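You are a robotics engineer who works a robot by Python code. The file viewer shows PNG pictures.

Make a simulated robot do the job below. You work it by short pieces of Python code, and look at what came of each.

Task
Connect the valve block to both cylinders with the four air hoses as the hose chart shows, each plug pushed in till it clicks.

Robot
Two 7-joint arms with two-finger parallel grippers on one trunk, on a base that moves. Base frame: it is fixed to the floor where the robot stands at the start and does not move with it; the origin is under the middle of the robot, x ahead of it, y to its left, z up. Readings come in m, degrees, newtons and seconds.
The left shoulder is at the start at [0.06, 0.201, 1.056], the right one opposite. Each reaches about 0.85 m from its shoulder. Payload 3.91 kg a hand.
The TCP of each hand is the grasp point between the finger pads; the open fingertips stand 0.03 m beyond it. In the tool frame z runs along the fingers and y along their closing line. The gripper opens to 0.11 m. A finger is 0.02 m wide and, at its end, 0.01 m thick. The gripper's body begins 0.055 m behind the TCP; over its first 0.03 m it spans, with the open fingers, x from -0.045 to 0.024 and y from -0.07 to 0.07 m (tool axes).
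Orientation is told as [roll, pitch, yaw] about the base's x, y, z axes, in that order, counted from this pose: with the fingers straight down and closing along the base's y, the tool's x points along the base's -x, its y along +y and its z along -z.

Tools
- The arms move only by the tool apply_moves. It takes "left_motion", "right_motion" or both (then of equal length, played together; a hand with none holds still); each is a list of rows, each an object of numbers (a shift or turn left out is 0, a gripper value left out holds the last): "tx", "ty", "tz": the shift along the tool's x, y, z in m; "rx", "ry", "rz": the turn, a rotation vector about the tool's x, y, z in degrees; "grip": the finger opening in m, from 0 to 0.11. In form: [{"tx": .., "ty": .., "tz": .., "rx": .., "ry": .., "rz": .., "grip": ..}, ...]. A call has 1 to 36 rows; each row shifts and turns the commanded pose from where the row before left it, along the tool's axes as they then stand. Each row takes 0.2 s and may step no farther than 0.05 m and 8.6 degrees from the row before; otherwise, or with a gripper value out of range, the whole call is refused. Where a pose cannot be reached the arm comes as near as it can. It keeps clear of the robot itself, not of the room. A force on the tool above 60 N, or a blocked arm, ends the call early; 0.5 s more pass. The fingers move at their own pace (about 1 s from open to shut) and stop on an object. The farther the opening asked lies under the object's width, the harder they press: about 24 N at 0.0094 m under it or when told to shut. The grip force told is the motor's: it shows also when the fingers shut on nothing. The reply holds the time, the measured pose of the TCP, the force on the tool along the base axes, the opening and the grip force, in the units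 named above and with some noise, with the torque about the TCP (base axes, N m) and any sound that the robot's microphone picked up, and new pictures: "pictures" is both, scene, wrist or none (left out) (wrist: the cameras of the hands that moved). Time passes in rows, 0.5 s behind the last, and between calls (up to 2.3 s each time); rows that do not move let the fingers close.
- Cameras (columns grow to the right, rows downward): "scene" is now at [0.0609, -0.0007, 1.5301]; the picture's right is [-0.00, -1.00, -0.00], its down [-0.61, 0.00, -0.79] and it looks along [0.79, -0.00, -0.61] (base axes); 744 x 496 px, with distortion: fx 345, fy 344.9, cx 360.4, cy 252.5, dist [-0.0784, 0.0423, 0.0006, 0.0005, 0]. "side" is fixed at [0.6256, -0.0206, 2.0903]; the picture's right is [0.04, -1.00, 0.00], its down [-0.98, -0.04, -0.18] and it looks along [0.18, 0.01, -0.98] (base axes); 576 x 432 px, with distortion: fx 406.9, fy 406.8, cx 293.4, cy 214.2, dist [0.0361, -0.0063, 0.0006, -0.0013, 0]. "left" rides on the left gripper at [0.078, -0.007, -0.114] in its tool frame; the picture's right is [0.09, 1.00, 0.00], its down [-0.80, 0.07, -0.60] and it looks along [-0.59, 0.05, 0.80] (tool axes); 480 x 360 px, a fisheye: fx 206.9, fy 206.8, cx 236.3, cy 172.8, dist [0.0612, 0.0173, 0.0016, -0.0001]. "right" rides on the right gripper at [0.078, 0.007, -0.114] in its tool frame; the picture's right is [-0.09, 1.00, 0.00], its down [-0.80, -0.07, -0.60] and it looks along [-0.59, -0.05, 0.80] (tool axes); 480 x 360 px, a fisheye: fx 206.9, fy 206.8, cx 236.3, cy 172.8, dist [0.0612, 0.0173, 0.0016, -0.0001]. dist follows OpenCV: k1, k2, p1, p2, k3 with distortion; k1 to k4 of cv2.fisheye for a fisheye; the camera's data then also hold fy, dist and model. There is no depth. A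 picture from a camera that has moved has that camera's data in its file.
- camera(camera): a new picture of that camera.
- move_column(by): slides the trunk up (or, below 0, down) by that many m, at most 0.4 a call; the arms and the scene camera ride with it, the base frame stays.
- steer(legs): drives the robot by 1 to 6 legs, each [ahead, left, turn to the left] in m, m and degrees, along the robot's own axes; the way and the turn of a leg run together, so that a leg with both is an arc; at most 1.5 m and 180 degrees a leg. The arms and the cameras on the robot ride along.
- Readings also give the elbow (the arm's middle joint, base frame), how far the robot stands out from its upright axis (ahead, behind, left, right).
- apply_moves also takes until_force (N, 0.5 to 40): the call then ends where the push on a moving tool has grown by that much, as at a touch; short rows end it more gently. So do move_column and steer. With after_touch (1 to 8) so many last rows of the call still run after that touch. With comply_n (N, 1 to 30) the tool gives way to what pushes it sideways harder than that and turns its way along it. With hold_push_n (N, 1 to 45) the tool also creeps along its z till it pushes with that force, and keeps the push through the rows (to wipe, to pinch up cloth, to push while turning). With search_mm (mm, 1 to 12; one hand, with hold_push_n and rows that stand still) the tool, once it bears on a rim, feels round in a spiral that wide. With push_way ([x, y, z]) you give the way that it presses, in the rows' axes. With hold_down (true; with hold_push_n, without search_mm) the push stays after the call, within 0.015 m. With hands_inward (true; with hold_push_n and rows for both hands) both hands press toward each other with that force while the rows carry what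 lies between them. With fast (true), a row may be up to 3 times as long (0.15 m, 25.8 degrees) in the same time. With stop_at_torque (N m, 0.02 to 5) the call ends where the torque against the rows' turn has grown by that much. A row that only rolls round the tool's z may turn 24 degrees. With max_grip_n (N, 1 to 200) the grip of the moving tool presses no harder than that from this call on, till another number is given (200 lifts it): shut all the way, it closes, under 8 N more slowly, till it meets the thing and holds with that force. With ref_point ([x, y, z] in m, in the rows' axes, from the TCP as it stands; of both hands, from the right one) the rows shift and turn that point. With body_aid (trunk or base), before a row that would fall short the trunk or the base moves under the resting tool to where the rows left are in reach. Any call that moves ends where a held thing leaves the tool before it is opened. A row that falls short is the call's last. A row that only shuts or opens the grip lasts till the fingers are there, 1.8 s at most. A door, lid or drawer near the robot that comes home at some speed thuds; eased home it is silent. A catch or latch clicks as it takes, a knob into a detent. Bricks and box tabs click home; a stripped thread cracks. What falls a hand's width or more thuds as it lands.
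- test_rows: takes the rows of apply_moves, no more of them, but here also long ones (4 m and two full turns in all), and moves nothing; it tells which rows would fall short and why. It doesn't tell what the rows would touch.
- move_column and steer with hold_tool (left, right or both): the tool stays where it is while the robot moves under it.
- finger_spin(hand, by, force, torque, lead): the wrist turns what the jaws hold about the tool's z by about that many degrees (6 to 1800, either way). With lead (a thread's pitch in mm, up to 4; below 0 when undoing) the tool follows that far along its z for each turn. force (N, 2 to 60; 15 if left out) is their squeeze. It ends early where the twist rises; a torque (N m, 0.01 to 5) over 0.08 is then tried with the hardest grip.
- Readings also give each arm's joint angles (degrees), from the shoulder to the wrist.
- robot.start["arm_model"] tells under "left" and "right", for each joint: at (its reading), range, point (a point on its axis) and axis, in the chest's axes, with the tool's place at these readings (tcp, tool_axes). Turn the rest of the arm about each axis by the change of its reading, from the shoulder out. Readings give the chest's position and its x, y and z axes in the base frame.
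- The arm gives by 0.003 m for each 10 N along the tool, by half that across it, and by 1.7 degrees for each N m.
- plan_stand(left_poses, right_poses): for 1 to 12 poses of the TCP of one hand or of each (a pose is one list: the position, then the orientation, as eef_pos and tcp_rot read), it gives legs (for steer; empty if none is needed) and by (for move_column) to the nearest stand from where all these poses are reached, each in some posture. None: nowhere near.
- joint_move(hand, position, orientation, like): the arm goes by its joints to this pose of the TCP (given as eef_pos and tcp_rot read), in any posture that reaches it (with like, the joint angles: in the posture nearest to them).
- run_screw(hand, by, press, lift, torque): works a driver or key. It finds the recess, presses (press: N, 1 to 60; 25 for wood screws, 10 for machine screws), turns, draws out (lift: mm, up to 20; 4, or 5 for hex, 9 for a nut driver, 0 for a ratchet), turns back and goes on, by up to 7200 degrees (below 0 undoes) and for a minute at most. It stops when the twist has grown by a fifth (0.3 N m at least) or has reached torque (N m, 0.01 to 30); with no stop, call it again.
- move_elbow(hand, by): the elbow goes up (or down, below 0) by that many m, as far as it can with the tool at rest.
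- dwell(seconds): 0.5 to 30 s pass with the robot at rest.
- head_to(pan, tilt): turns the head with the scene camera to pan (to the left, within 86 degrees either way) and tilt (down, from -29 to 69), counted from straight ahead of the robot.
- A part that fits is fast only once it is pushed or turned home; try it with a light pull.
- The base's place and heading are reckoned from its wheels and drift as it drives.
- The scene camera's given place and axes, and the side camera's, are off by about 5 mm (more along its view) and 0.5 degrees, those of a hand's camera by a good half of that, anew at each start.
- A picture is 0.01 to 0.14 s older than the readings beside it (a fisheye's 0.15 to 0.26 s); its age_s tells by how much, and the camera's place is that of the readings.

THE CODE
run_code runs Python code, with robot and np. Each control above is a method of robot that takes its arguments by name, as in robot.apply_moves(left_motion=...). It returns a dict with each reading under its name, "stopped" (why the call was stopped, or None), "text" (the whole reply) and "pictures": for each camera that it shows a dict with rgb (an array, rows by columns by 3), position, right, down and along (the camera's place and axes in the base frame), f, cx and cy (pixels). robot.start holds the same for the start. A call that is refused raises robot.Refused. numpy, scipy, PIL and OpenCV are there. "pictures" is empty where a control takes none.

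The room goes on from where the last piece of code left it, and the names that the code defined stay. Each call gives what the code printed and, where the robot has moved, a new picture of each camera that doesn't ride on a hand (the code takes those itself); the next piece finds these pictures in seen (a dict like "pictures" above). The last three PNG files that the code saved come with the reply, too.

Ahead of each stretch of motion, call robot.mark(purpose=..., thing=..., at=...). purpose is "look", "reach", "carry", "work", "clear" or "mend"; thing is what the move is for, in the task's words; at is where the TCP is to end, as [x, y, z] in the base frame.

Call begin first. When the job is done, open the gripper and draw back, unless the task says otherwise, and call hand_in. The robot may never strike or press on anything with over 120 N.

Request:
begin()

```text
The code runs in /workdir/runs/start0.
t: 0.0
left_eef_pos: [0.4181, 0.1513, 1.1895]
left_tcp_rot: [0.1, 0.1, 0.0]
left_wrist_force: [0.6, 0.3, -0.3]
left_moment: [0.06, -0.02, -0.01]
left_opening: 0.11
left_grip_force: 0.1
left_joint angles: [-23.2, 14.1, 1.7, 80.7, -18.6, 93.7, 25.0]
left_elbow: [0.136, 0.2837, 1.374]
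right_eef_pos: [0.267, -0.394, 1.1893]
right_tcp_rot: [0.0, 0.2, 0.0]
right_wrist_force: [0.3, -0.8, -0.3]
right_moment: [0.0, 0.01, -0.01]
right_opening: 0.1101
right_grip_force: 0.0
right_joint angles: [28.4, -15.7, 7.6, 94.8, -16.6, 93.2, -23.0]
right_elbow: [-0.0186, -0.2698, 1.3759]
trunk travel left (down, up): [-0.5, 0.09]
robot x, y, heading: [-0.0024, 0.0014, -0.1]
stands out: [0.469, 0.287, 0.357, 0.464]
chest position: [0.0012, 0.0002, 1.0549]
chest axes: [[1.0, 0.0, -0.001], [0.0, 1.0, 0.0004], [0.001, -0.0004, 1.0]]
head pan, tilt: [-0.1, 37.5]
at 0 s; pictures: scene, side
```

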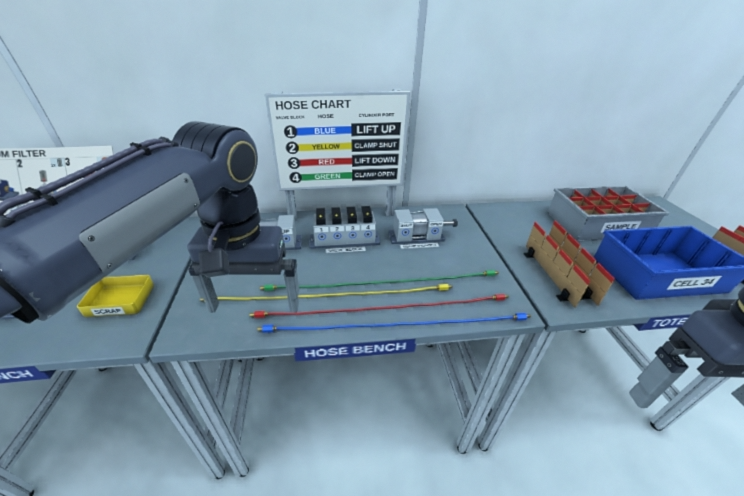

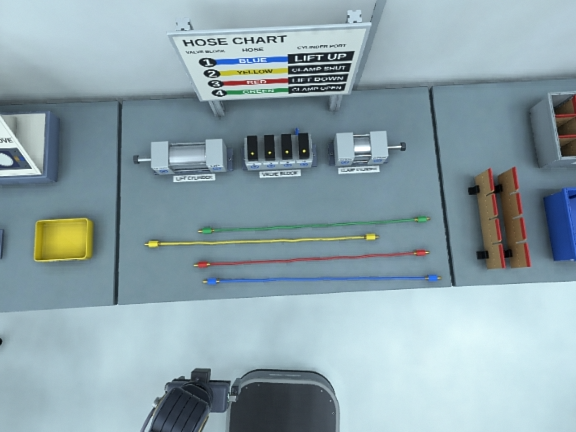

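```python
import numpy as np, cv2, json
from PIL import Image
print(robot.start.keys())
for k,v in robot.start.items():
    if k not in('pictures','text'): print(k,v)
for k,p in robot.start['pictures'].items():
    print(k,{a:b for a,b in p.items() if a!='rgb'})
def crop(p,box,s,name):
    im=Image.fromarray(p['rgb']).crop(box); im=im.resize((im.width*s,im.height*s),Image.BICUBIC); im.save(name)
P=robot.start['pictures']
crop(P['scene'],(240,80,500,350),4,'a.png')
crop(P['side'],(120,110,460,300),4,'b.png')
print([m for m in dir(robot) if not m.startswith('_')])
```

```text
dict_keys(['stopped', 'text', 't', 'left_eef_pos', 'left_tcp_rot', 'left_wrist_force', 'left_moment', 'left_opening', 'left_grip_force', 'left_joint angles', 'left_elbow', 'right_eef_pos', 'right_tcp_rot', 'right_wrist_force', 'right_moment', 'right_opening', 'right_grip_force', 'right_joint angles', 'right_elbow', 'trunk travel left (down, up)', 'robot x, y, heading', 'stands out', 'chest position', 'chest axes', 'head pan, tilt', 'pictures', 'arm_model'])
stopped None
t 0.0
left_eef_pos [0.4181, 0.1513, 1.1895]
left_tcp_rot [0.1, 0.1, 0.0]
left_wrist_force [0.6, 0.3, -0.3]
left_moment [0.06, -0.02, -0.01]
left_opening 0.11
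left_grip_force 0.1
left_joint angles [-23.2, 14.1, 1.7, 80.7, -18.6, 93.7, 25.0]
left_elbow [0.136, 0.2837, 1.374]
right_eef_pos [0.267, -0.394, 1.1893]
right_tcp_rot [0.0, 0.2, 0.0]
right_wrist_force [0.3, -0.8, -0.3]
right_moment [0.0, 0.01, -0.01]
right_opening 0.1101
right_grip_force 0.0
right_joint angles [28.4, -15.7, 7.6, 94.8, -16.6, 93.2, -23.0]
right_elbow [-0.0186, -0.2698, 1.3759]
trunk travel left (down, up) [-0.5, 0.09]
robot x, y, heading [-0.0024, 0.0014, -0.1]
stands out [0.469, 0.287, 0.357, 0.464]
chest position [0.0012, 0.0002, 1.0549]
chest axes [[1.0, 0.0, -0.001], [0.0, 1.0, 0.0004], [0.001, -0.0004, 1.0]]
head pan, tilt [-0.1, 37.5]
arm_model {'left': {'at': [-23.18, 14.11, 1.66, 80.74, -18.57, 93.67, 25.0], 'range': [[-129.0, 129.0], [-84.0, 118.0], [-147.0, 147.0], [2.0, 152.0], [-164.0, 164.0], [-115.0, 115.0], [-172.0, 172.0]], 'point': [[0.0591, 0.1465, -0.151], [0.059, 0.2018, 0.0002], [0.0816, 0.2264, 0.0959], [0.1344, 0.2838, 0.3193], [0.2247, 0.2417, 0.3258], [0.4165, 0.1522, 0.3396], [0.4166, 0.1522, 0.2696]], 'axis': [[-0.0009, 0.3432, 0.9393], [0.3939, 0.8634, -0.3151], [-0.2231, -0.2428, -0.9441], [0.4196, 0.8503, -0.3178], [-0.9043, 0.4218, -0.0652], [0.4228, 0.9062, 0.0], [-0.001, 0.0004, 1.0]], 'slides': [False, False, False, False, False, False, False], 'tcp': [0.4167, 0.1521, 0.1346], 'tool_axes': [[-1.0, 0.0001, -0.001], [0.0001, 1.0, -0.0004], [0.001, -0.0004, -1.0]]}, 'right': {'at': [28.43, -15.69, 7.61, 94.79, -16.65, 93.23, -23.01], 'range': [[-129.0, 129.0], [-84.0, 118.0], [-147.0, 147.0], [2.0, 152.0], [-164.0, 164.0], [-115.0, 115.0], [-172.0, 172.0]], 'point': [[0.0591, -0.1459, -0.1509], [0.059, -0.201, 0.0004], [0.0347, -0.2222, 0.0965], [-0.0217, -0.2716, 0.3209], [0.07, -0.3106, 0.3266], [0.265, -0.3934, 0.3388],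 [0.265, -0.3934, 0.2688]], 'axis': [[0.0009, 0.3426, -0.9395], [0.4758, 0.8262, 0.3017], [-0.2388, -0.2088, 0.9484], [0.3594, 0.8882, 0.2861], [0.9189, -0.3903, 0.0573], [0.3909, 0.9204, 0.0], [0.001, -0.0004, -1.0]], 'slides': [False, False, False, False, False, False, False], 'tcp': [0.2652, -0.3935, 0.1338], 'tool_axes': [[-1.0, 0.0001, -0.001], [0.0001, 1.0, -0.0004], [0.001, -0.0004, -1.0]]}}
scene {'position': array([ 6.0900e-02, -7.0000e-04,  1.5301e+00]), 'right': array([-2.e-03, -1.e+00, -4.e-04]), 'down': array([-0.61  ,  0.0015, -0.7924]), 'along': array([ 0.7924, -0.0013, -0.61  ]), 'f': 345.0, 'cx': 360.4, 'cy': 252.5, 'fy': 344.9, 'dist': array([-0.0784,  0.0423,  0.0006,  0.0005,  0.    ]), 'model': 'radial', 'age_s': 0.033}
right {'position': array([ 0.1888, -0.3882,  1.3007]), 'right': array([0.0889, 0.996 , 0.0012]), 'down': array([ 0.8012, -0.0722,  0.594 ]), 'along': array([ 0.5917, -0.0519, -0.8045]), 'f': 206.9, 'cx': 236.3, 'cy': 172.8, 'fy': 206.8, 'dist': array([ 0.0612,  0.0173,  0.0016, -0.0001]), 'model': 'fisheye', 'age_s': 0.185}
left {'position': array([0.3404, 0.1451, 1.303 ]), 'right': array([-0.087 ,  0.9962, -0.0012]), 'down': array([0.8017, 0.0707, 0.5936]), 'along': array([ 0.5915,  0.0507, -0.8048]), 'f': 206.9, 'cx': 236.3, 'cy': 172.8, 'fy': 206.8, 'dist': array([ 0.0612,  0.0173,  0.0016, -0.0001]), 'model': 'fisheye', 'age_s': 0.153}
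side {'position': array([ 0.6256, -0.0206,  2.0903]), 'right': array([ 0.041 , -0.9992,  0.    ]), 'down': array([-0.9835, -0.0404, -0.1763]), 'along': array([ 0.1761,  0.0072, -0.9843]), 'f': 406.9, 'cx': 293.4, 'cy': 214.2, 'fy': 406.8, 'dist': array([ 0.0361, -0.0063,  0.0006, -0.0013,  0.    ]), 'model': 'radial', 'age_s': 0.043}
['Refused', 'start']
at 0 s; pictures: a.png, b.png
```

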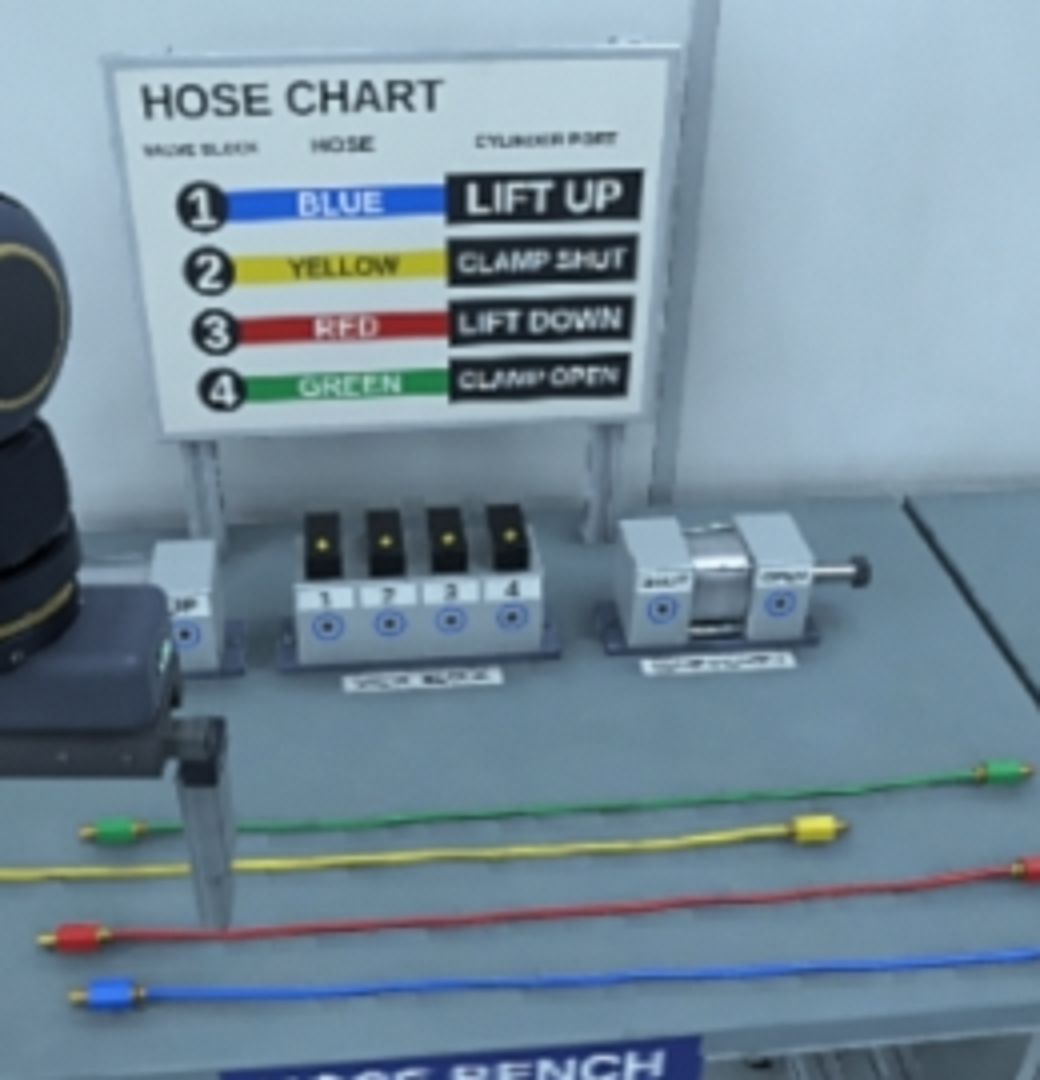

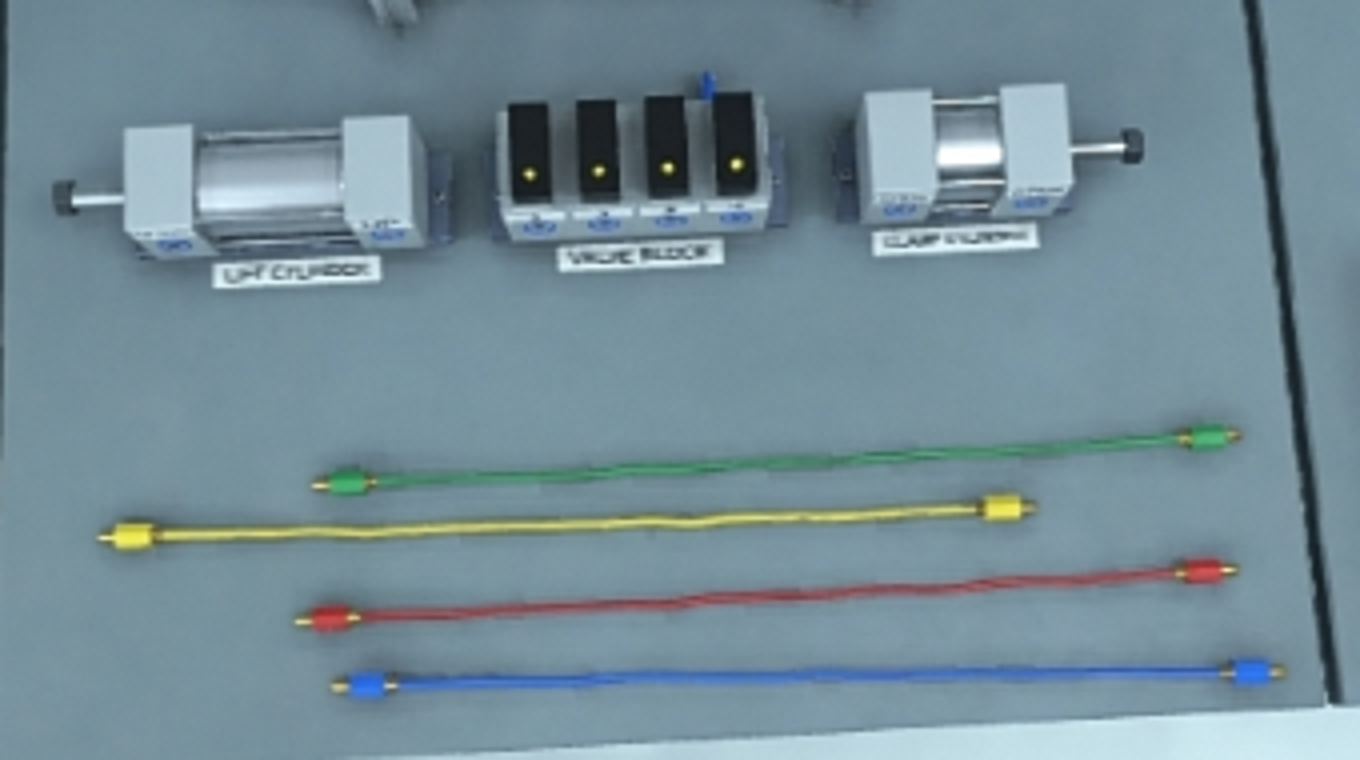

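```python
from scipy.spatial.transform import Rotation as Rot
from scipy.optimize import least_squares
np.set_printoptions(precision=4,suppress=True,linewidth=160)
def Kmat(p): return np.array([[p['f'],0,p['cx']],[0,p['fy'],p['cy']],[0,0,1.]])
def Rc(p):
    M=np.stack([p['right'],p['down'],p['along']],1); U,S,V=np.linalg.svd(M); return U@V
def ray(p,uv):
    a=np.array(uv,float).reshape(1,1,2)
    if p['model']=='fisheye': n=cv2.fisheye.undistortPoints(a,Kmat(p),np.array(p['dist'],float))
    else: n=cv2.undistortPointsIter(a,Kmat(p),np.array(p['dist'],float),None,None,(3,50,1e-9))
    d=Rc(p)@np.array([n[0,0,0],n[0,0,1],1]); return d/np.linalg.norm(d)
def proj(p,X):
    X=np.atleast_2d(np.array(X,float)); c=(X-p['position'])@Rc(p)
    if p['model']=='fisheye':
        r=np.hypot(c[:,0],c[:,1]); th=np.arctan2(r,c[:,2]); k=p['dist']
        td=th*(1+k[0]*th**2+k[1]*th**4+k[2]*th**6+k[3]*th**8); s=td/np.maximum(r,1e-12)
        return np.stack([p['f']*c[:,0]*s+p['cx'],p['fy']*c[:,1]*s+p['cy']],1)
    uv,_=cv2.projectPoints(c.reshape(-1,1,3),np.zeros(3),np.zeros(3),Kmat(p),np.array(p['dist'],float))
    return uv.reshape(-1,2)
def onz(p,uv,z):
    d=ray(p,uv); return p['position']+d*(z-p['position'][2])/d[2]
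def tri(obs):
    A=np.zeros((3,3));b=np.zeros(3)
    for p,uv in obs:
        d=ray(p,uv); M=np.eye(3)-np.outer(d,d); A+=M; b+=M@p['position']
    X=np.linalg.solve(A,b)
    return X,[float(np.linalg.norm(np.cross(X-p['position'],ray(p,uv)))) for p,uv in obs]
def cam(name,n=1):
    ps=[robot.camera(camera=name)['pictures'][name] for i in range(n)]
    p=dict(ps[-1]); p['rgb']=np.clip(np.mean([q['rgb'].astype(float) for q in ps],0)+.5,0,255).astype(np.uint8)
    for k in('position','right','down','along'): p[k]=np.mean([q[k] for q in ps],0)
    return p
def zoom(p,box,s,name,pts=None,grid=None):
    x0,y0,x1,y1=box
    im=cv2.resize(p['rgb'][y0:y1,x0:x1],None,fx=s,fy=s,interpolation=cv2.INTER_CUBIC)
    im=np.ascontiguousarray(im)
    if grid:
        for x in range((x0//grid+1)*grid,x1,grid):
            X=int((x-x0+.5)*s); cv2.line(im,(X,0),(X,8),(255,0,0),1); cv2.putText(im,str(x),(X-12,20),0,0.4,(255,0,0),1)
        for y in range((y0//grid+1)*grid,y1,grid):
            Y=int((y-y0+.5)*s); cv2.line(im,(0,Y),(8,Y),(255,0,0),1); cv2.putText(im,str(y),(10,Y+4),0,0.4,(255,0,0),1)
    if pts is not None:
        for u,v in pts:
            c=(int(round((u-x0+.5)*s-.5)),int(round((v-y0+.5)*s-.5))); cv2.drawMarker(im,c,(255,0,255),cv2.MARKER_CROSS,9,1)
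    if name: Image.fromarray(im).save(name)
    return im
S0=cam('scene',6); D0=cam('side',6); L0=cam('left',6); R0=cam('right',2)
zoom(L0,(0,0,480,360),3,'a.png',grid=20)
zoom(S0,(260,190,460,260),7,'b.png',grid=10)
zoom(D0,(130,120,410,190),5,'c.png',grid=10)
```

```text
at 0 s; pictures: a.png, b.png, c.png
```

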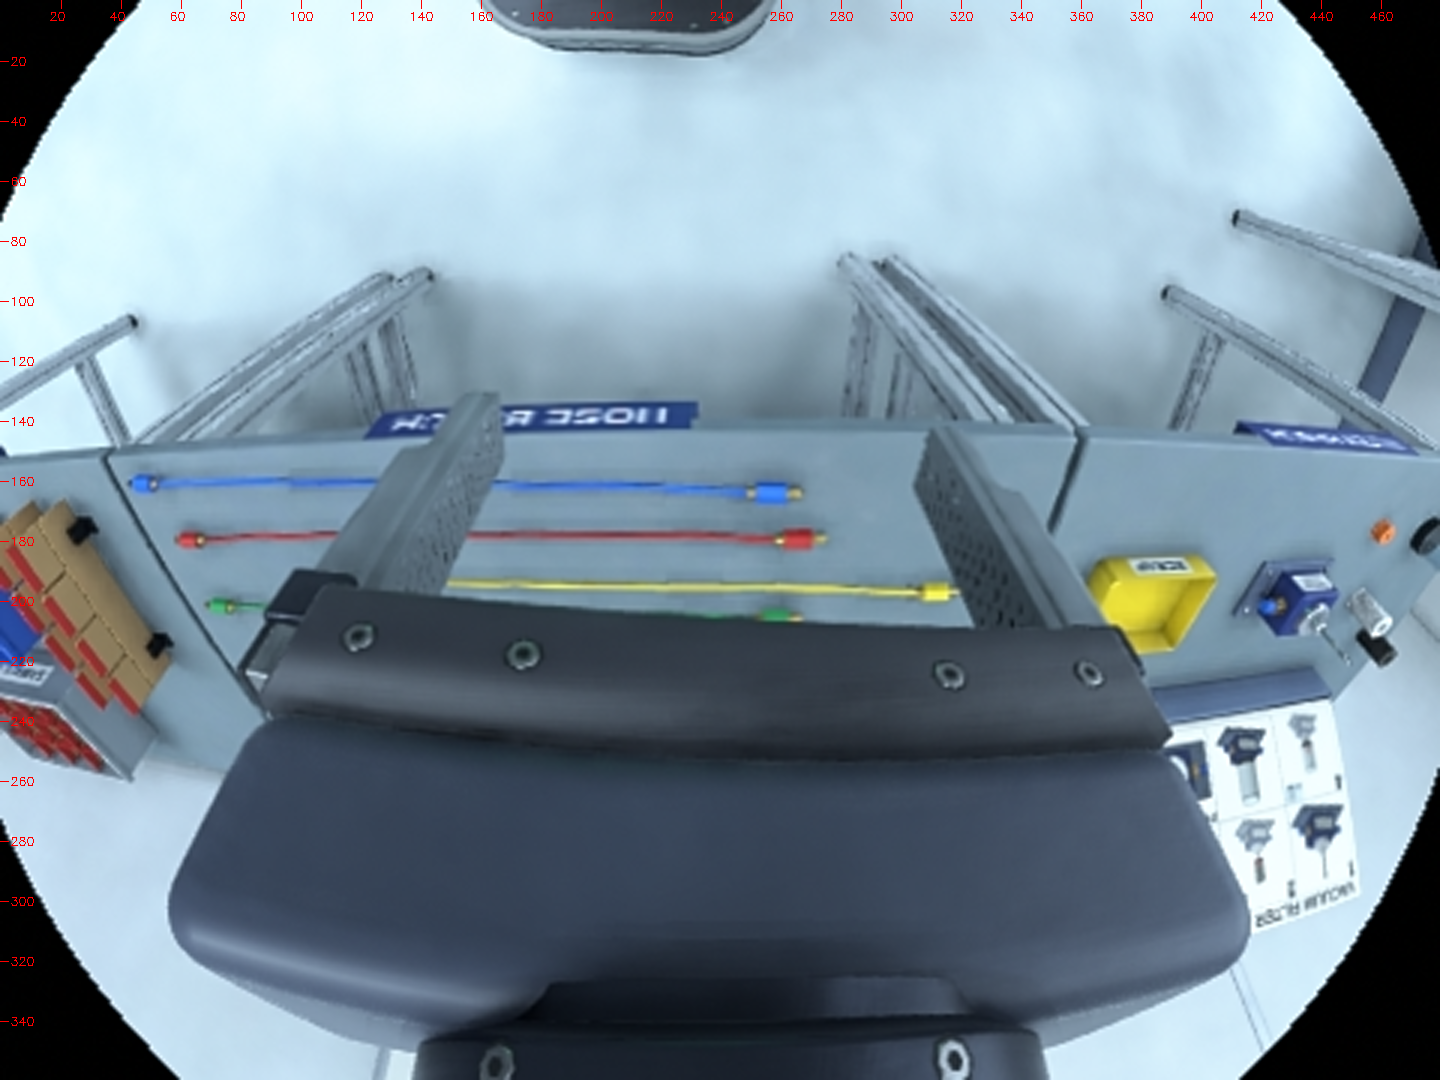

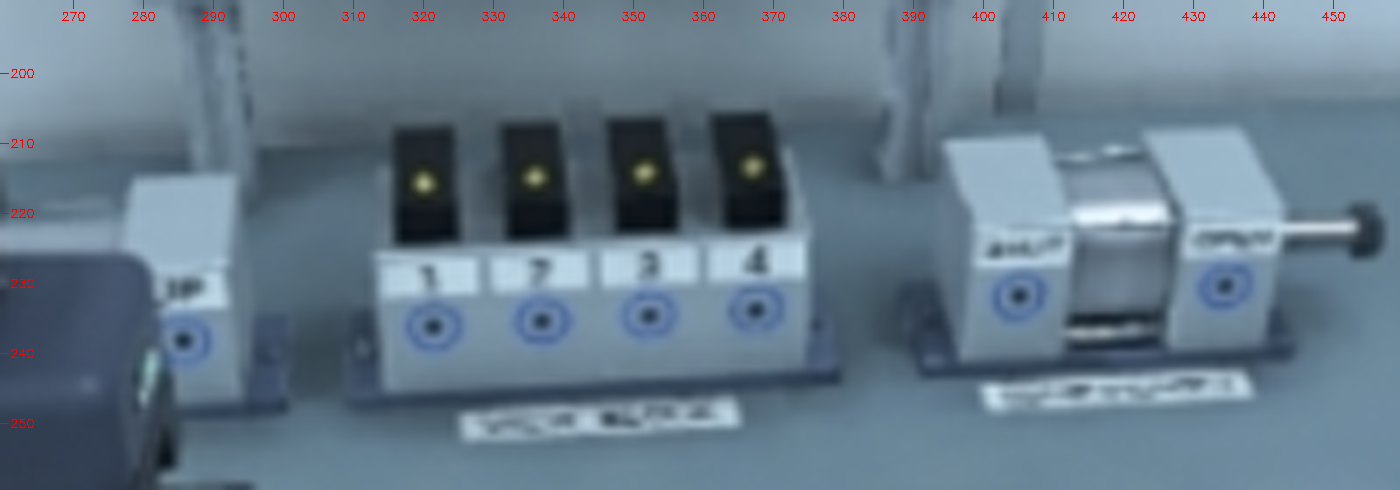

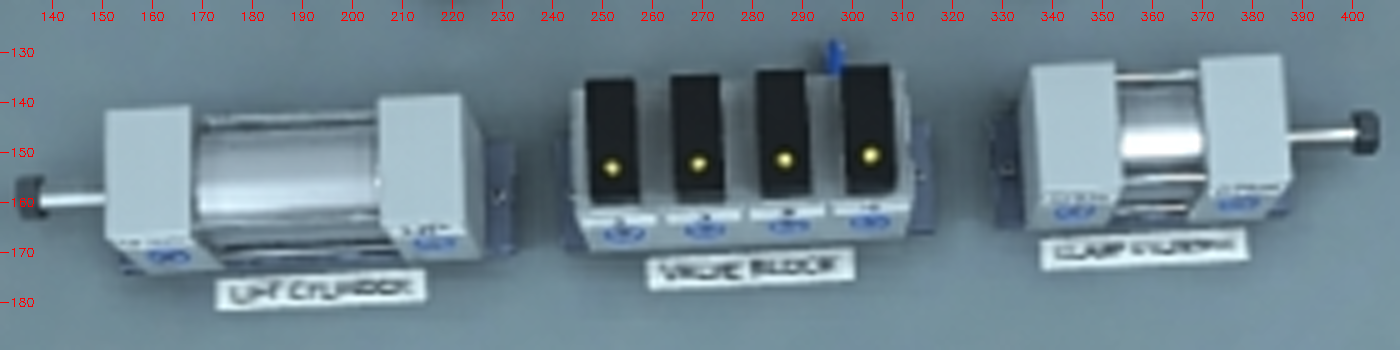

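```python
def cen(p,uv,r,fn):
    u,v=int(round(uv[0])),int(round(uv[1])); a=p['rgb'][v-r:v+r+1,u-r:u+r+1].astype(float)
    w=np.maximum(fn(a),0); yy,xx=np.mgrid[v-r:v+r+1,u-r:u+r+1]
    return np.array([(w*xx).sum(),(w*yy).sum()])/w.sum()
ports_s={'UP':(285.7,238.2),'1':(321.4,236.2),'2':(336.9,235.4),'3':(352.2,234.5),'4':(367.5,233.7),'SHUT':(405,231.8),'OPEN':(434.5,230.3)}
ports_d={'DOWN':(163,170.7),'UP':(216.5,168),'1':(254.4,166),'2':(270.7,165.4),'3':(287.3,164.5),'4':(304,163.8),'SHUT':(344.7,161.7),'OPEN':(377.3,160)}
for k in ports_s: print(k,*tri([(S0,ports_s[k]),(D0,ports_d[k])]))
for a,b in zip([(320,215.6),(336,214.8),(351.6,214.1),(367,213.3)],[(252,153),(269.2,152.1),(286.5,151.4),(303.7,150.6)]): print('led',*tri([(S0,a),(D0,b)]))
def colmask(a,c):
    r,g,b=a[...,0],a[...,1],a[...,2]
    return {'blue':b-np.maximum(r,g)-45,'red':r-np.maximum(g,b)-20,'green':g-np.maximum(r,b)-15,'yellow':np.minimum(r,g)-b-30}[c]
plug_s={'blueL':(267.5,328.5),'blueR':(520,316),'redL':(259.5,314),'redR':(499,297),'greenL':(268.5,287.5),'greenR':(490,273),'yellowR':(443.5,287)}
plug_d={'blueL':(211.5,281),'blueR':(432.5,277.5),'redL':(202,264.5),'redR':(421,252.5),'greenL':(207,230.5),'greenR':(422,219),'yellowR':(370.5,236.5),'yellowL':(153,244)}
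plug_l={'blueL':(256.5,164),'blueR':(48,160.5),'redL':(265.5,179),'redR':(62,179.5),'greenR':(73,201.5),'yellowL':(311.5,197)}
for k in plug_d:
    c=k[:-1]; obs=[]
    for p,d in((S0,plug_s),(D0,plug_d),(L0,plug_l)):
        if k in d: obs.append((p,cen(p,d[k],5,lambda a:colmask(a,c))))
    print(k,*tri(obs))
a=zoom(D0,(140,210,250,295),6,None,grid=10); b=zoom(D0,(350,205,460,290),6,None,grid=10)
Image.fromarray(np.hstack([a,b])).save('a.png')
zoom(L0,(235,150,335,215),12,'b.png',grid=10)
zoom(R0,(0,0,480,360),3,'c.png',grid=20)
```

```text
UP [0.9747 0.235  0.8855] [0.005481311202312367, 0.005481311202312412]
1 [0.9864 0.1197 0.8849] [0.005585094177563966, 0.005585094177563994]
2 [0.9905 0.0694 0.8852] [0.00528807613458085, 0.005288076134580857]
3 [0.9956 0.019  0.8852] [0.005678687024292374, 0.0056786870242923875]
4 [ 1.0001 -0.0318  0.8853] [0.006097615541765192, 0.0060976155417651855]
SHUT [ 1.0124 -0.157   0.8845] [0.005960742414620405, 0.005960742414620398]
OPEN [ 1.0222 -0.2574  0.8841] [0.005707187303307307, 0.005707187303307215]
led [1.0053 0.1213 0.952 ] [0.005514539720601986, 0.005514539720601926]
led [1.0104 0.0709 0.9518] [0.005032368621539832, 0.005032368621539832]
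led [1.0148 0.0207 0.9517] [0.005234193089933187, 0.005234193089933179]
led [ 1.0193 -0.0291  0.9519] [0.005483271821624566, 0.005483271821624569]
blueL [0.634  0.2278 0.8531] [0.0074603939751628845, 0.0027657871397817396, 0.005077095600431397]
blueR [ 0.6676 -0.4305  0.8615] [0.009866859848914472, 0.00405390574285244, 0.007659688091628639]
redL [0.6827 0.26   0.8518] [0.007306319205515391, 0.00278982583819064, 0.005113427882645925]
redR [ 0.7412 -0.3975  0.8598] [0.010485347843919503, 0.004131931222997786, 0.0084292507305897]
greenL [0.7864 0.2588 0.8459] [0.005296596652144512, 0.0052965966521445135]
greenR [ 0.8451 -0.4018  0.8584] [0.009990922874438405, 0.0036278592644525174, 0.007384603422536746]
yellowR [ 0.7892 -0.2466  0.8443] [0.003985668491874946, 0.003985668491875132]
yellowL [0.7388 0.4095 0.8579] [0.0006094968963420776, 0.0006094968963419998]
at 0 s; pictures: a.png, b.png, c.png
```

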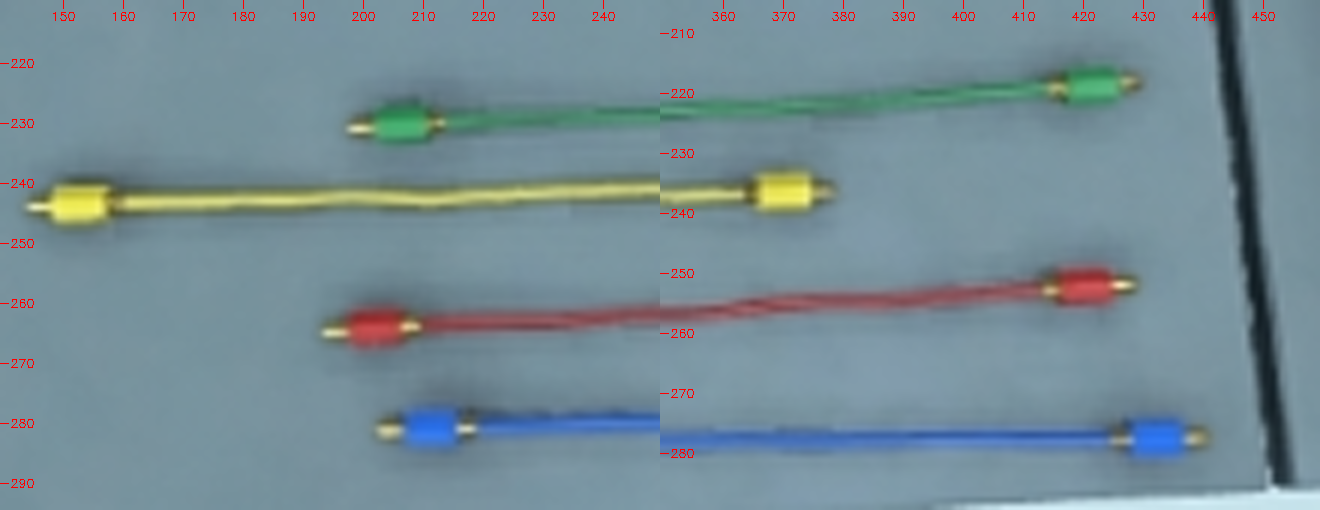

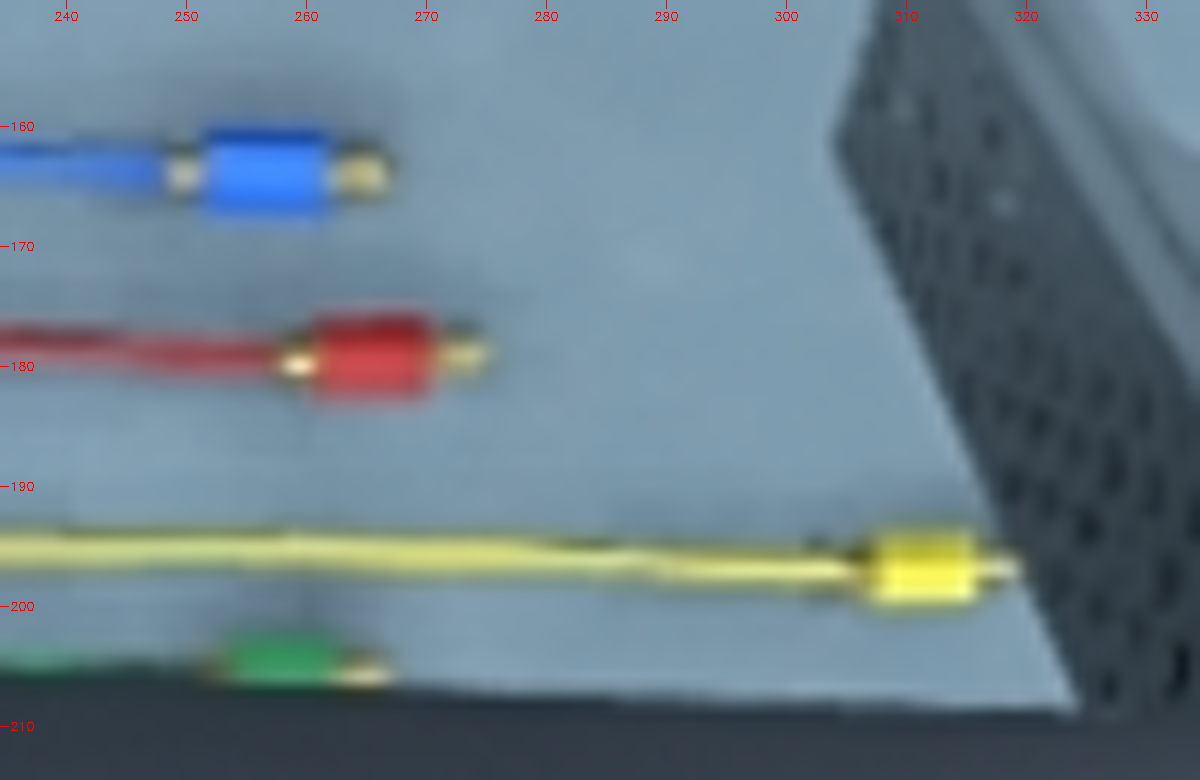

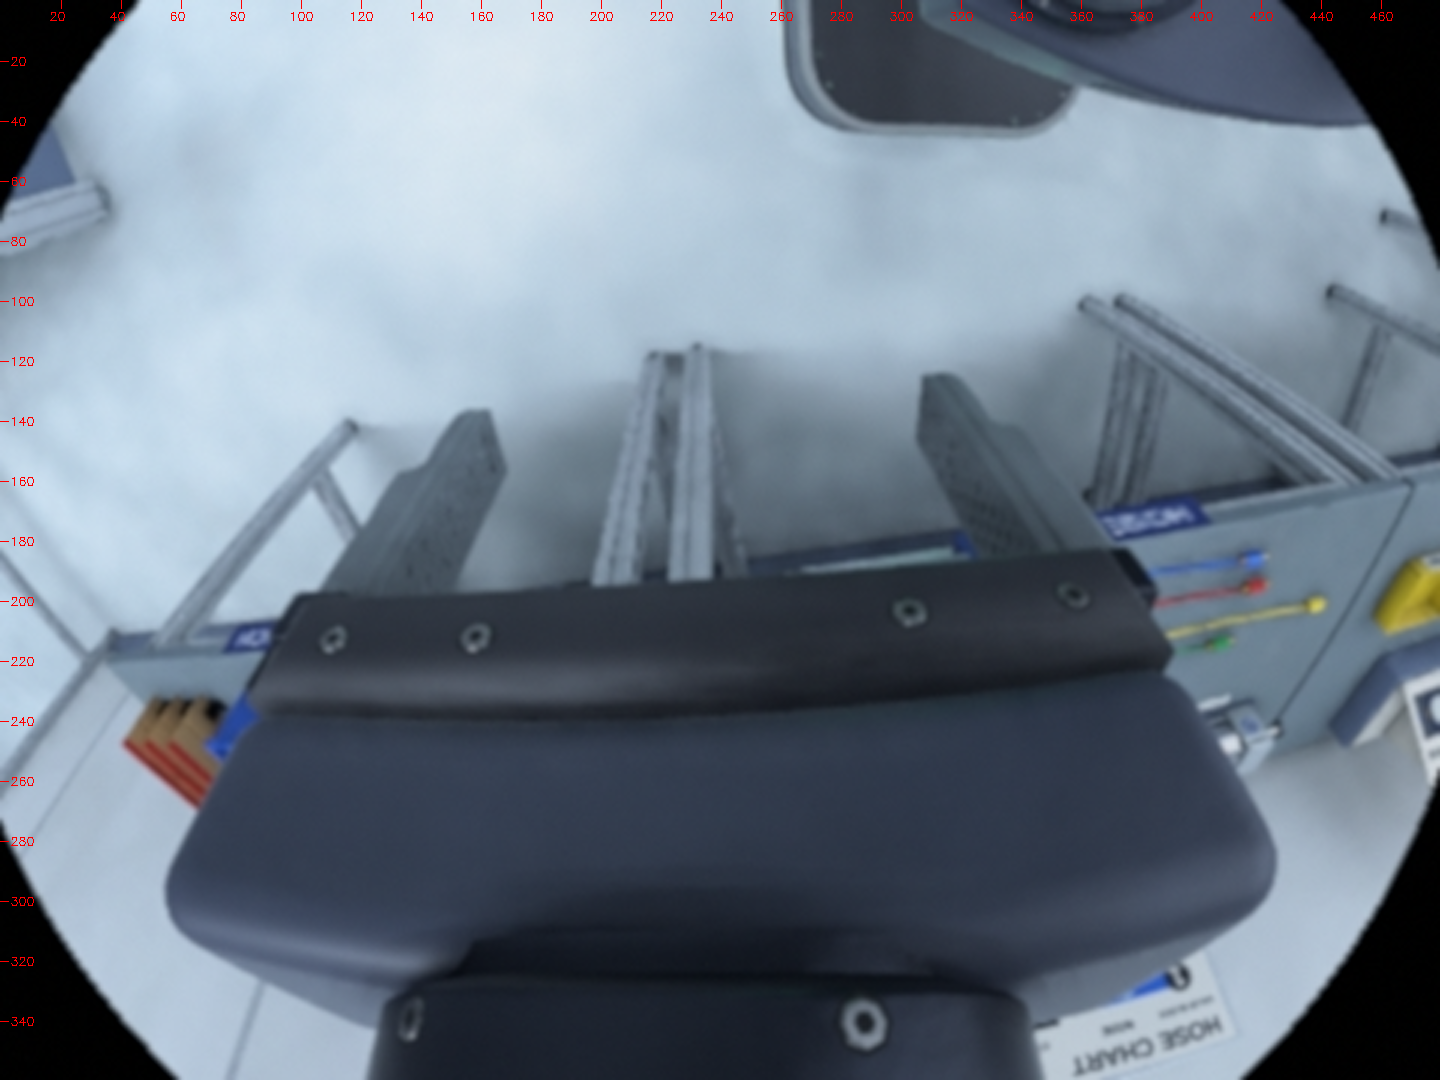

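```python
zb=0.847
for n,uv in {'FL':(117,304),'FR':(453,286),'BL':(121,100),'BR':(431,87)}.items(): print(n,onz(D0,uv,zb))
for n,uv in {'FL':(149,357),'FR':(547,327)}.items(): print(n,onz(S0,uv,zb))
print('base front',tri([(D0,(283,370)),(L0,(212,17))]))
print('DOWN',onz(D0,ports_d['DOWN'],0.885))
print('lift top',tri([(S0,(293,214.5)),(D0,(221.5,138.5))]), 'clamp top',tri([(S0,(394.5,209.7)),(D0,(336,132.5))]))
print('chart',tri([(S0,(280,189)),(D0,(200,101))]),tri([(S0,(403,184)),(D0,(352,94))]))
AM=robot.start['arm_model']
R_0=np.diag([-1.,1,-1])
def RPY(r): return Rot.from_euler('xyz',r,degrees=True).as_matrix()@R_0
def toRPY(R): return Rot.from_matrix(R@R_0.T).as_euler('xyz',degrees=True)
def fk(h,q):
    m=AM[h]; R=np.eye(3); t=np.zeros(3); pts=[]
    for i in range(7):
        p=np.array(m['point'][i]); a=np.array(m['axis'][i]); pts.append(R@p+t)
        Ri=Rot.from_rotvec(a/np.linalg.norm(a)*np.radians(q[i]-m['at'][i])).as_matrix()
        t=t+R@(p-Ri@p); R=R@Ri
    return R@np.array(m['tcp'])+t, R@np.array(m['tool_axes']).T, pts
def ik(h,pos,R,q0,w=0.002):
    rg=np.array(AM[h]['range']); q0=np.clip(q0,rg[:,0]+3.1,rg[:,1]-3.1)
    def f(q):
        p,Rr,_=fk(h,q); return np.r_[(p-pos)*100,Rot.from_matrix(Rr@R.T).as_rotvec()*20,w*(q-q0)]
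    s=least_squares(f,q0,bounds=(rg[:,0]+3,rg[:,1]-3)); return s.x,np.linalg.norm(s.fun[:6])
TILT=25
def Rgrip(yaw,tilt=None): return RPY([0,-(TILT if tilt is None else tilt),yaw])
print(Rgrip(0))
th=np.radians(5.2)
plugs={'blueL':(0.634,0.228),'blueR':(0.668,-0.431),'redL':(0.683,0.26),'redR':(0.741,-0.398),'greenL':(0.786,0.259),'greenR':(0.845,-0.402),'yellowL':(0.739,0.41),'yellowR':(0.789,-0.247)}
ports={'DOWN':(0.96,0.395),'UP':(0.975,0.235),'1':(0.986,0.12),'2':(0.99,0.069),'3':(0.996,0.019),'4':(1.0,-0.032),'SHUT':(1.012,-0.157),'OPEN':(1.022,-0.257)}
job={'yellow':('2','SHUT'),'green':('4','OPEN'),'red':('DOWN','3'),'blue':('UP','1')}
def evalstand(bx,by,bh,dz=0):
    Rb=Rot.from_euler('z',bh,degrees=True).as_matrix(); o=np.array([bx,by,1.055+dz])
    for c,(pl,pr) in job.items():
        for h,s,pt,yw in(('left','L',pl,95),('right','R',pr,-85)):
            q=np.array(AM[h]['at']); out=''
            for pos,yaw in((np.r_[plugs[c+s],zb+.033],yw),(np.r_[np.array(ports[pt])-0.025*np.array([np.cos(th),np.sin(th)]),0.91],5.2)):
                q,e=ik(h,Rb.T@(pos-o),Rb.T@Rgrip(yaw),q); out+=f' {np.round(q).astype(int)} e{e:.2f} elb{np.round(fk(h,q)[2][3],2)}'
            print(c,s,out)
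evalstand(0.31,0.0,5.2)
```

```text
FL [0.557  0.4987 0.847 ]
FR [ 0.6496 -0.498   0.847 ]
BL [1.2006 0.5609 0.847 ]
BR [ 1.2887 -0.4437  0.847 ]
FL [0.5421 0.5019 0.847 ]
FR [ 0.6324 -0.4825  0.847 ]
base front (array([0.2413, 0.0094, 0.0807]), [0.004058105604719282, 0.004058105604719309])
DOWN [0.9599 0.3914 0.885 ]
lift top (array([1.0551, 0.2185, 0.9262]), [0.005754457591308221, 0.0057544575913082985]) clamp top (array([ 1.0902, -0.1251,  0.9237]), [0.005173302438379413, 0.0051733024383794676])
chart (array([1.1497, 0.2766, 0.9735]), [0.00288456450290002, 0.0028845645028999817]) (array([ 1.1925, -0.1632,  0.9707]), [0.00689030441076765, 0.0068903044107676064])
[[-0.9063  0.      0.4226]
 [ 0.      1.      0.    ]
 [-0.4226  0.     -0.9063]]
yellow L  [-24  48 -49 101 -18  34  93] e0.00 elb[0.29 0.18 0.25] [-28  63 -14  64 -24  39  36] e0.00 elb[0.32 0.12 0.19]
yellow R  [-39  54 -55 105  -6  36  94] e0.00 elb[ 0.27 -0.11  0.25] [ -7  50 -13  75 -17  31   9] e0.00 elb[ 0.32 -0.25  0.22]
green L  [-36  55 -40  94 -17  47 111] e0.00 elb[0.28 0.11 0.24] [-34  74 -12  48 -23  49  42] e0.00 elb[0.33 0.06 0.15]
green R  [ -8  47 -42  88 -21  38  87] e0.00 elb[ 0.3  -0.25  0.23] [ 12  48   2  71 -26  35   2] e0.00 elb[ 0.3  -0.33  0.2 ]
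red L  [-52  54 -55 117  -6  34 104] e0.00 elb[0.22 0.07 0.26] [  8  48  -8  70 -12  34  -8] e0.00 elb[0.31 0.31 0.2 ]
red R  [-25  49 -66 112   7  23  62] e0.00 elb[ 0.29 -0.18  0.25] [-33  63 -30  68  -1  35  19] e0.00 elb[ 0.31 -0.1   0.2 ]
blue L  [-63  55 -58 126   1  32 104] e0.00 elb[0.18 0.04 0.27] [-15  52 -18  75 -14  31  12] e0.00 elb[0.32 0.21 0.22]
blue R  [ 27  20  -6 123 -76  36 123] e0.01 elb[ 0.16 -0.36  0.28] [-16  71  24  55 -64  56  55] e0.00 elb[ 0.37 -0.15  0.14]
at 0 s; pictures: none, as the robot has not moved
```

```python
def show(r,keys=None):
    print(r['text'])
robot.mark(purpose='reach',thing='air hoses on the hose bench',at=[0.71,0.18,1.19])
r=robot.steer(legs=[[0.31,-0.02,5.2]]); show(r); last=r
```

```text
t: 2.5
left_eef_pos: [0.7194, 0.1831, 1.1902]
left_tcp_rot: [-0.1, 0.2, 5.3]
left_wrist_force: [-0.4, -0.3, 0.6]
left_moment: [0.01, 0.02, 0.01]
left_opening: 0.11
left_grip_force: 0.0
left_joint angles: [-23.2, 14.2, 1.7, 80.7, -18.6, 93.8, 25.0]
left_elbow: [0.424, 0.287, 1.3745]
right_eef_pos: [0.619, -0.3747, 1.1876]
right_tcp_rot: [0.1, 0.1, 5.4]
right_wrist_force: [-0.1, -0.2, 0.0]
right_moment: [0.03, -0.03, 0.04]
right_opening: 0.1101
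right_grip_force: 0.1
right_joint angles: [28.4, -15.6, 7.6, 94.8, -16.7, 93.3, -23.0]
right_elbow: [0.3197, -0.2778, 1.3764]
trunk travel left (down, up): [-0.5, 0.09]
robot x, y, heading: [0.3134, -0.0051, 5.3]
stands out: [0.47, 0.287, 0.357, 0.464]
chest position: [0.3166, -0.0068, 1.0566]
chest axes: [[0.9958, 0.0917, -0.0013], [-0.0917, 0.9958, 0.0004], [0.0013, -0.0003, 1.0]]
head pan, tilt: [-0.1, 37.5]
at 2 s; pictures: scene, side
```

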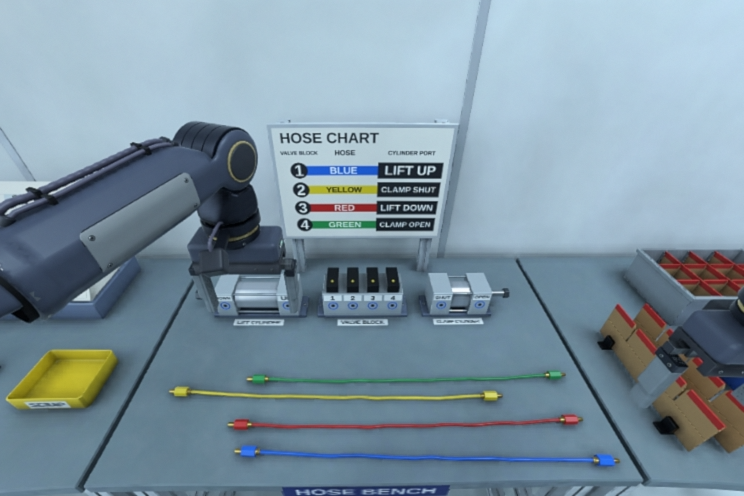

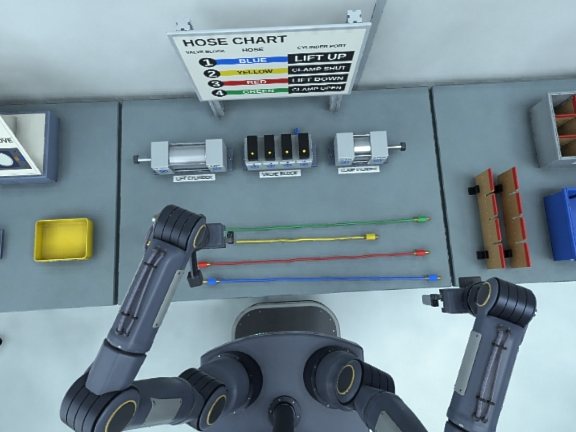

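```python
S1=cam('scene',8); L1=cam('left',8); R1=cam('right',8)
zoom(S1,(195,260,515,335),5,'a.png',grid=10)
zoom(L1,(0,0,480,240),3,'b.png',grid=20)
zoom(R1,(0,0,480,240),3,'c.png',grid=20)
for p in(S1,L1,R1): print(p['position'],p['along'])
```

```text
[ 0.3766 -0.0011  1.5301] [ 0.7891  0.0714 -0.6102]
[0.6412 0.1683 1.3033] [ 0.5828  0.1056 -0.8058]
[ 0.5396 -0.3738  1.3014] [ 0.5925  0.0031 -0.8056]
at 2 s; pictures: a.png, b.png, c.png
```

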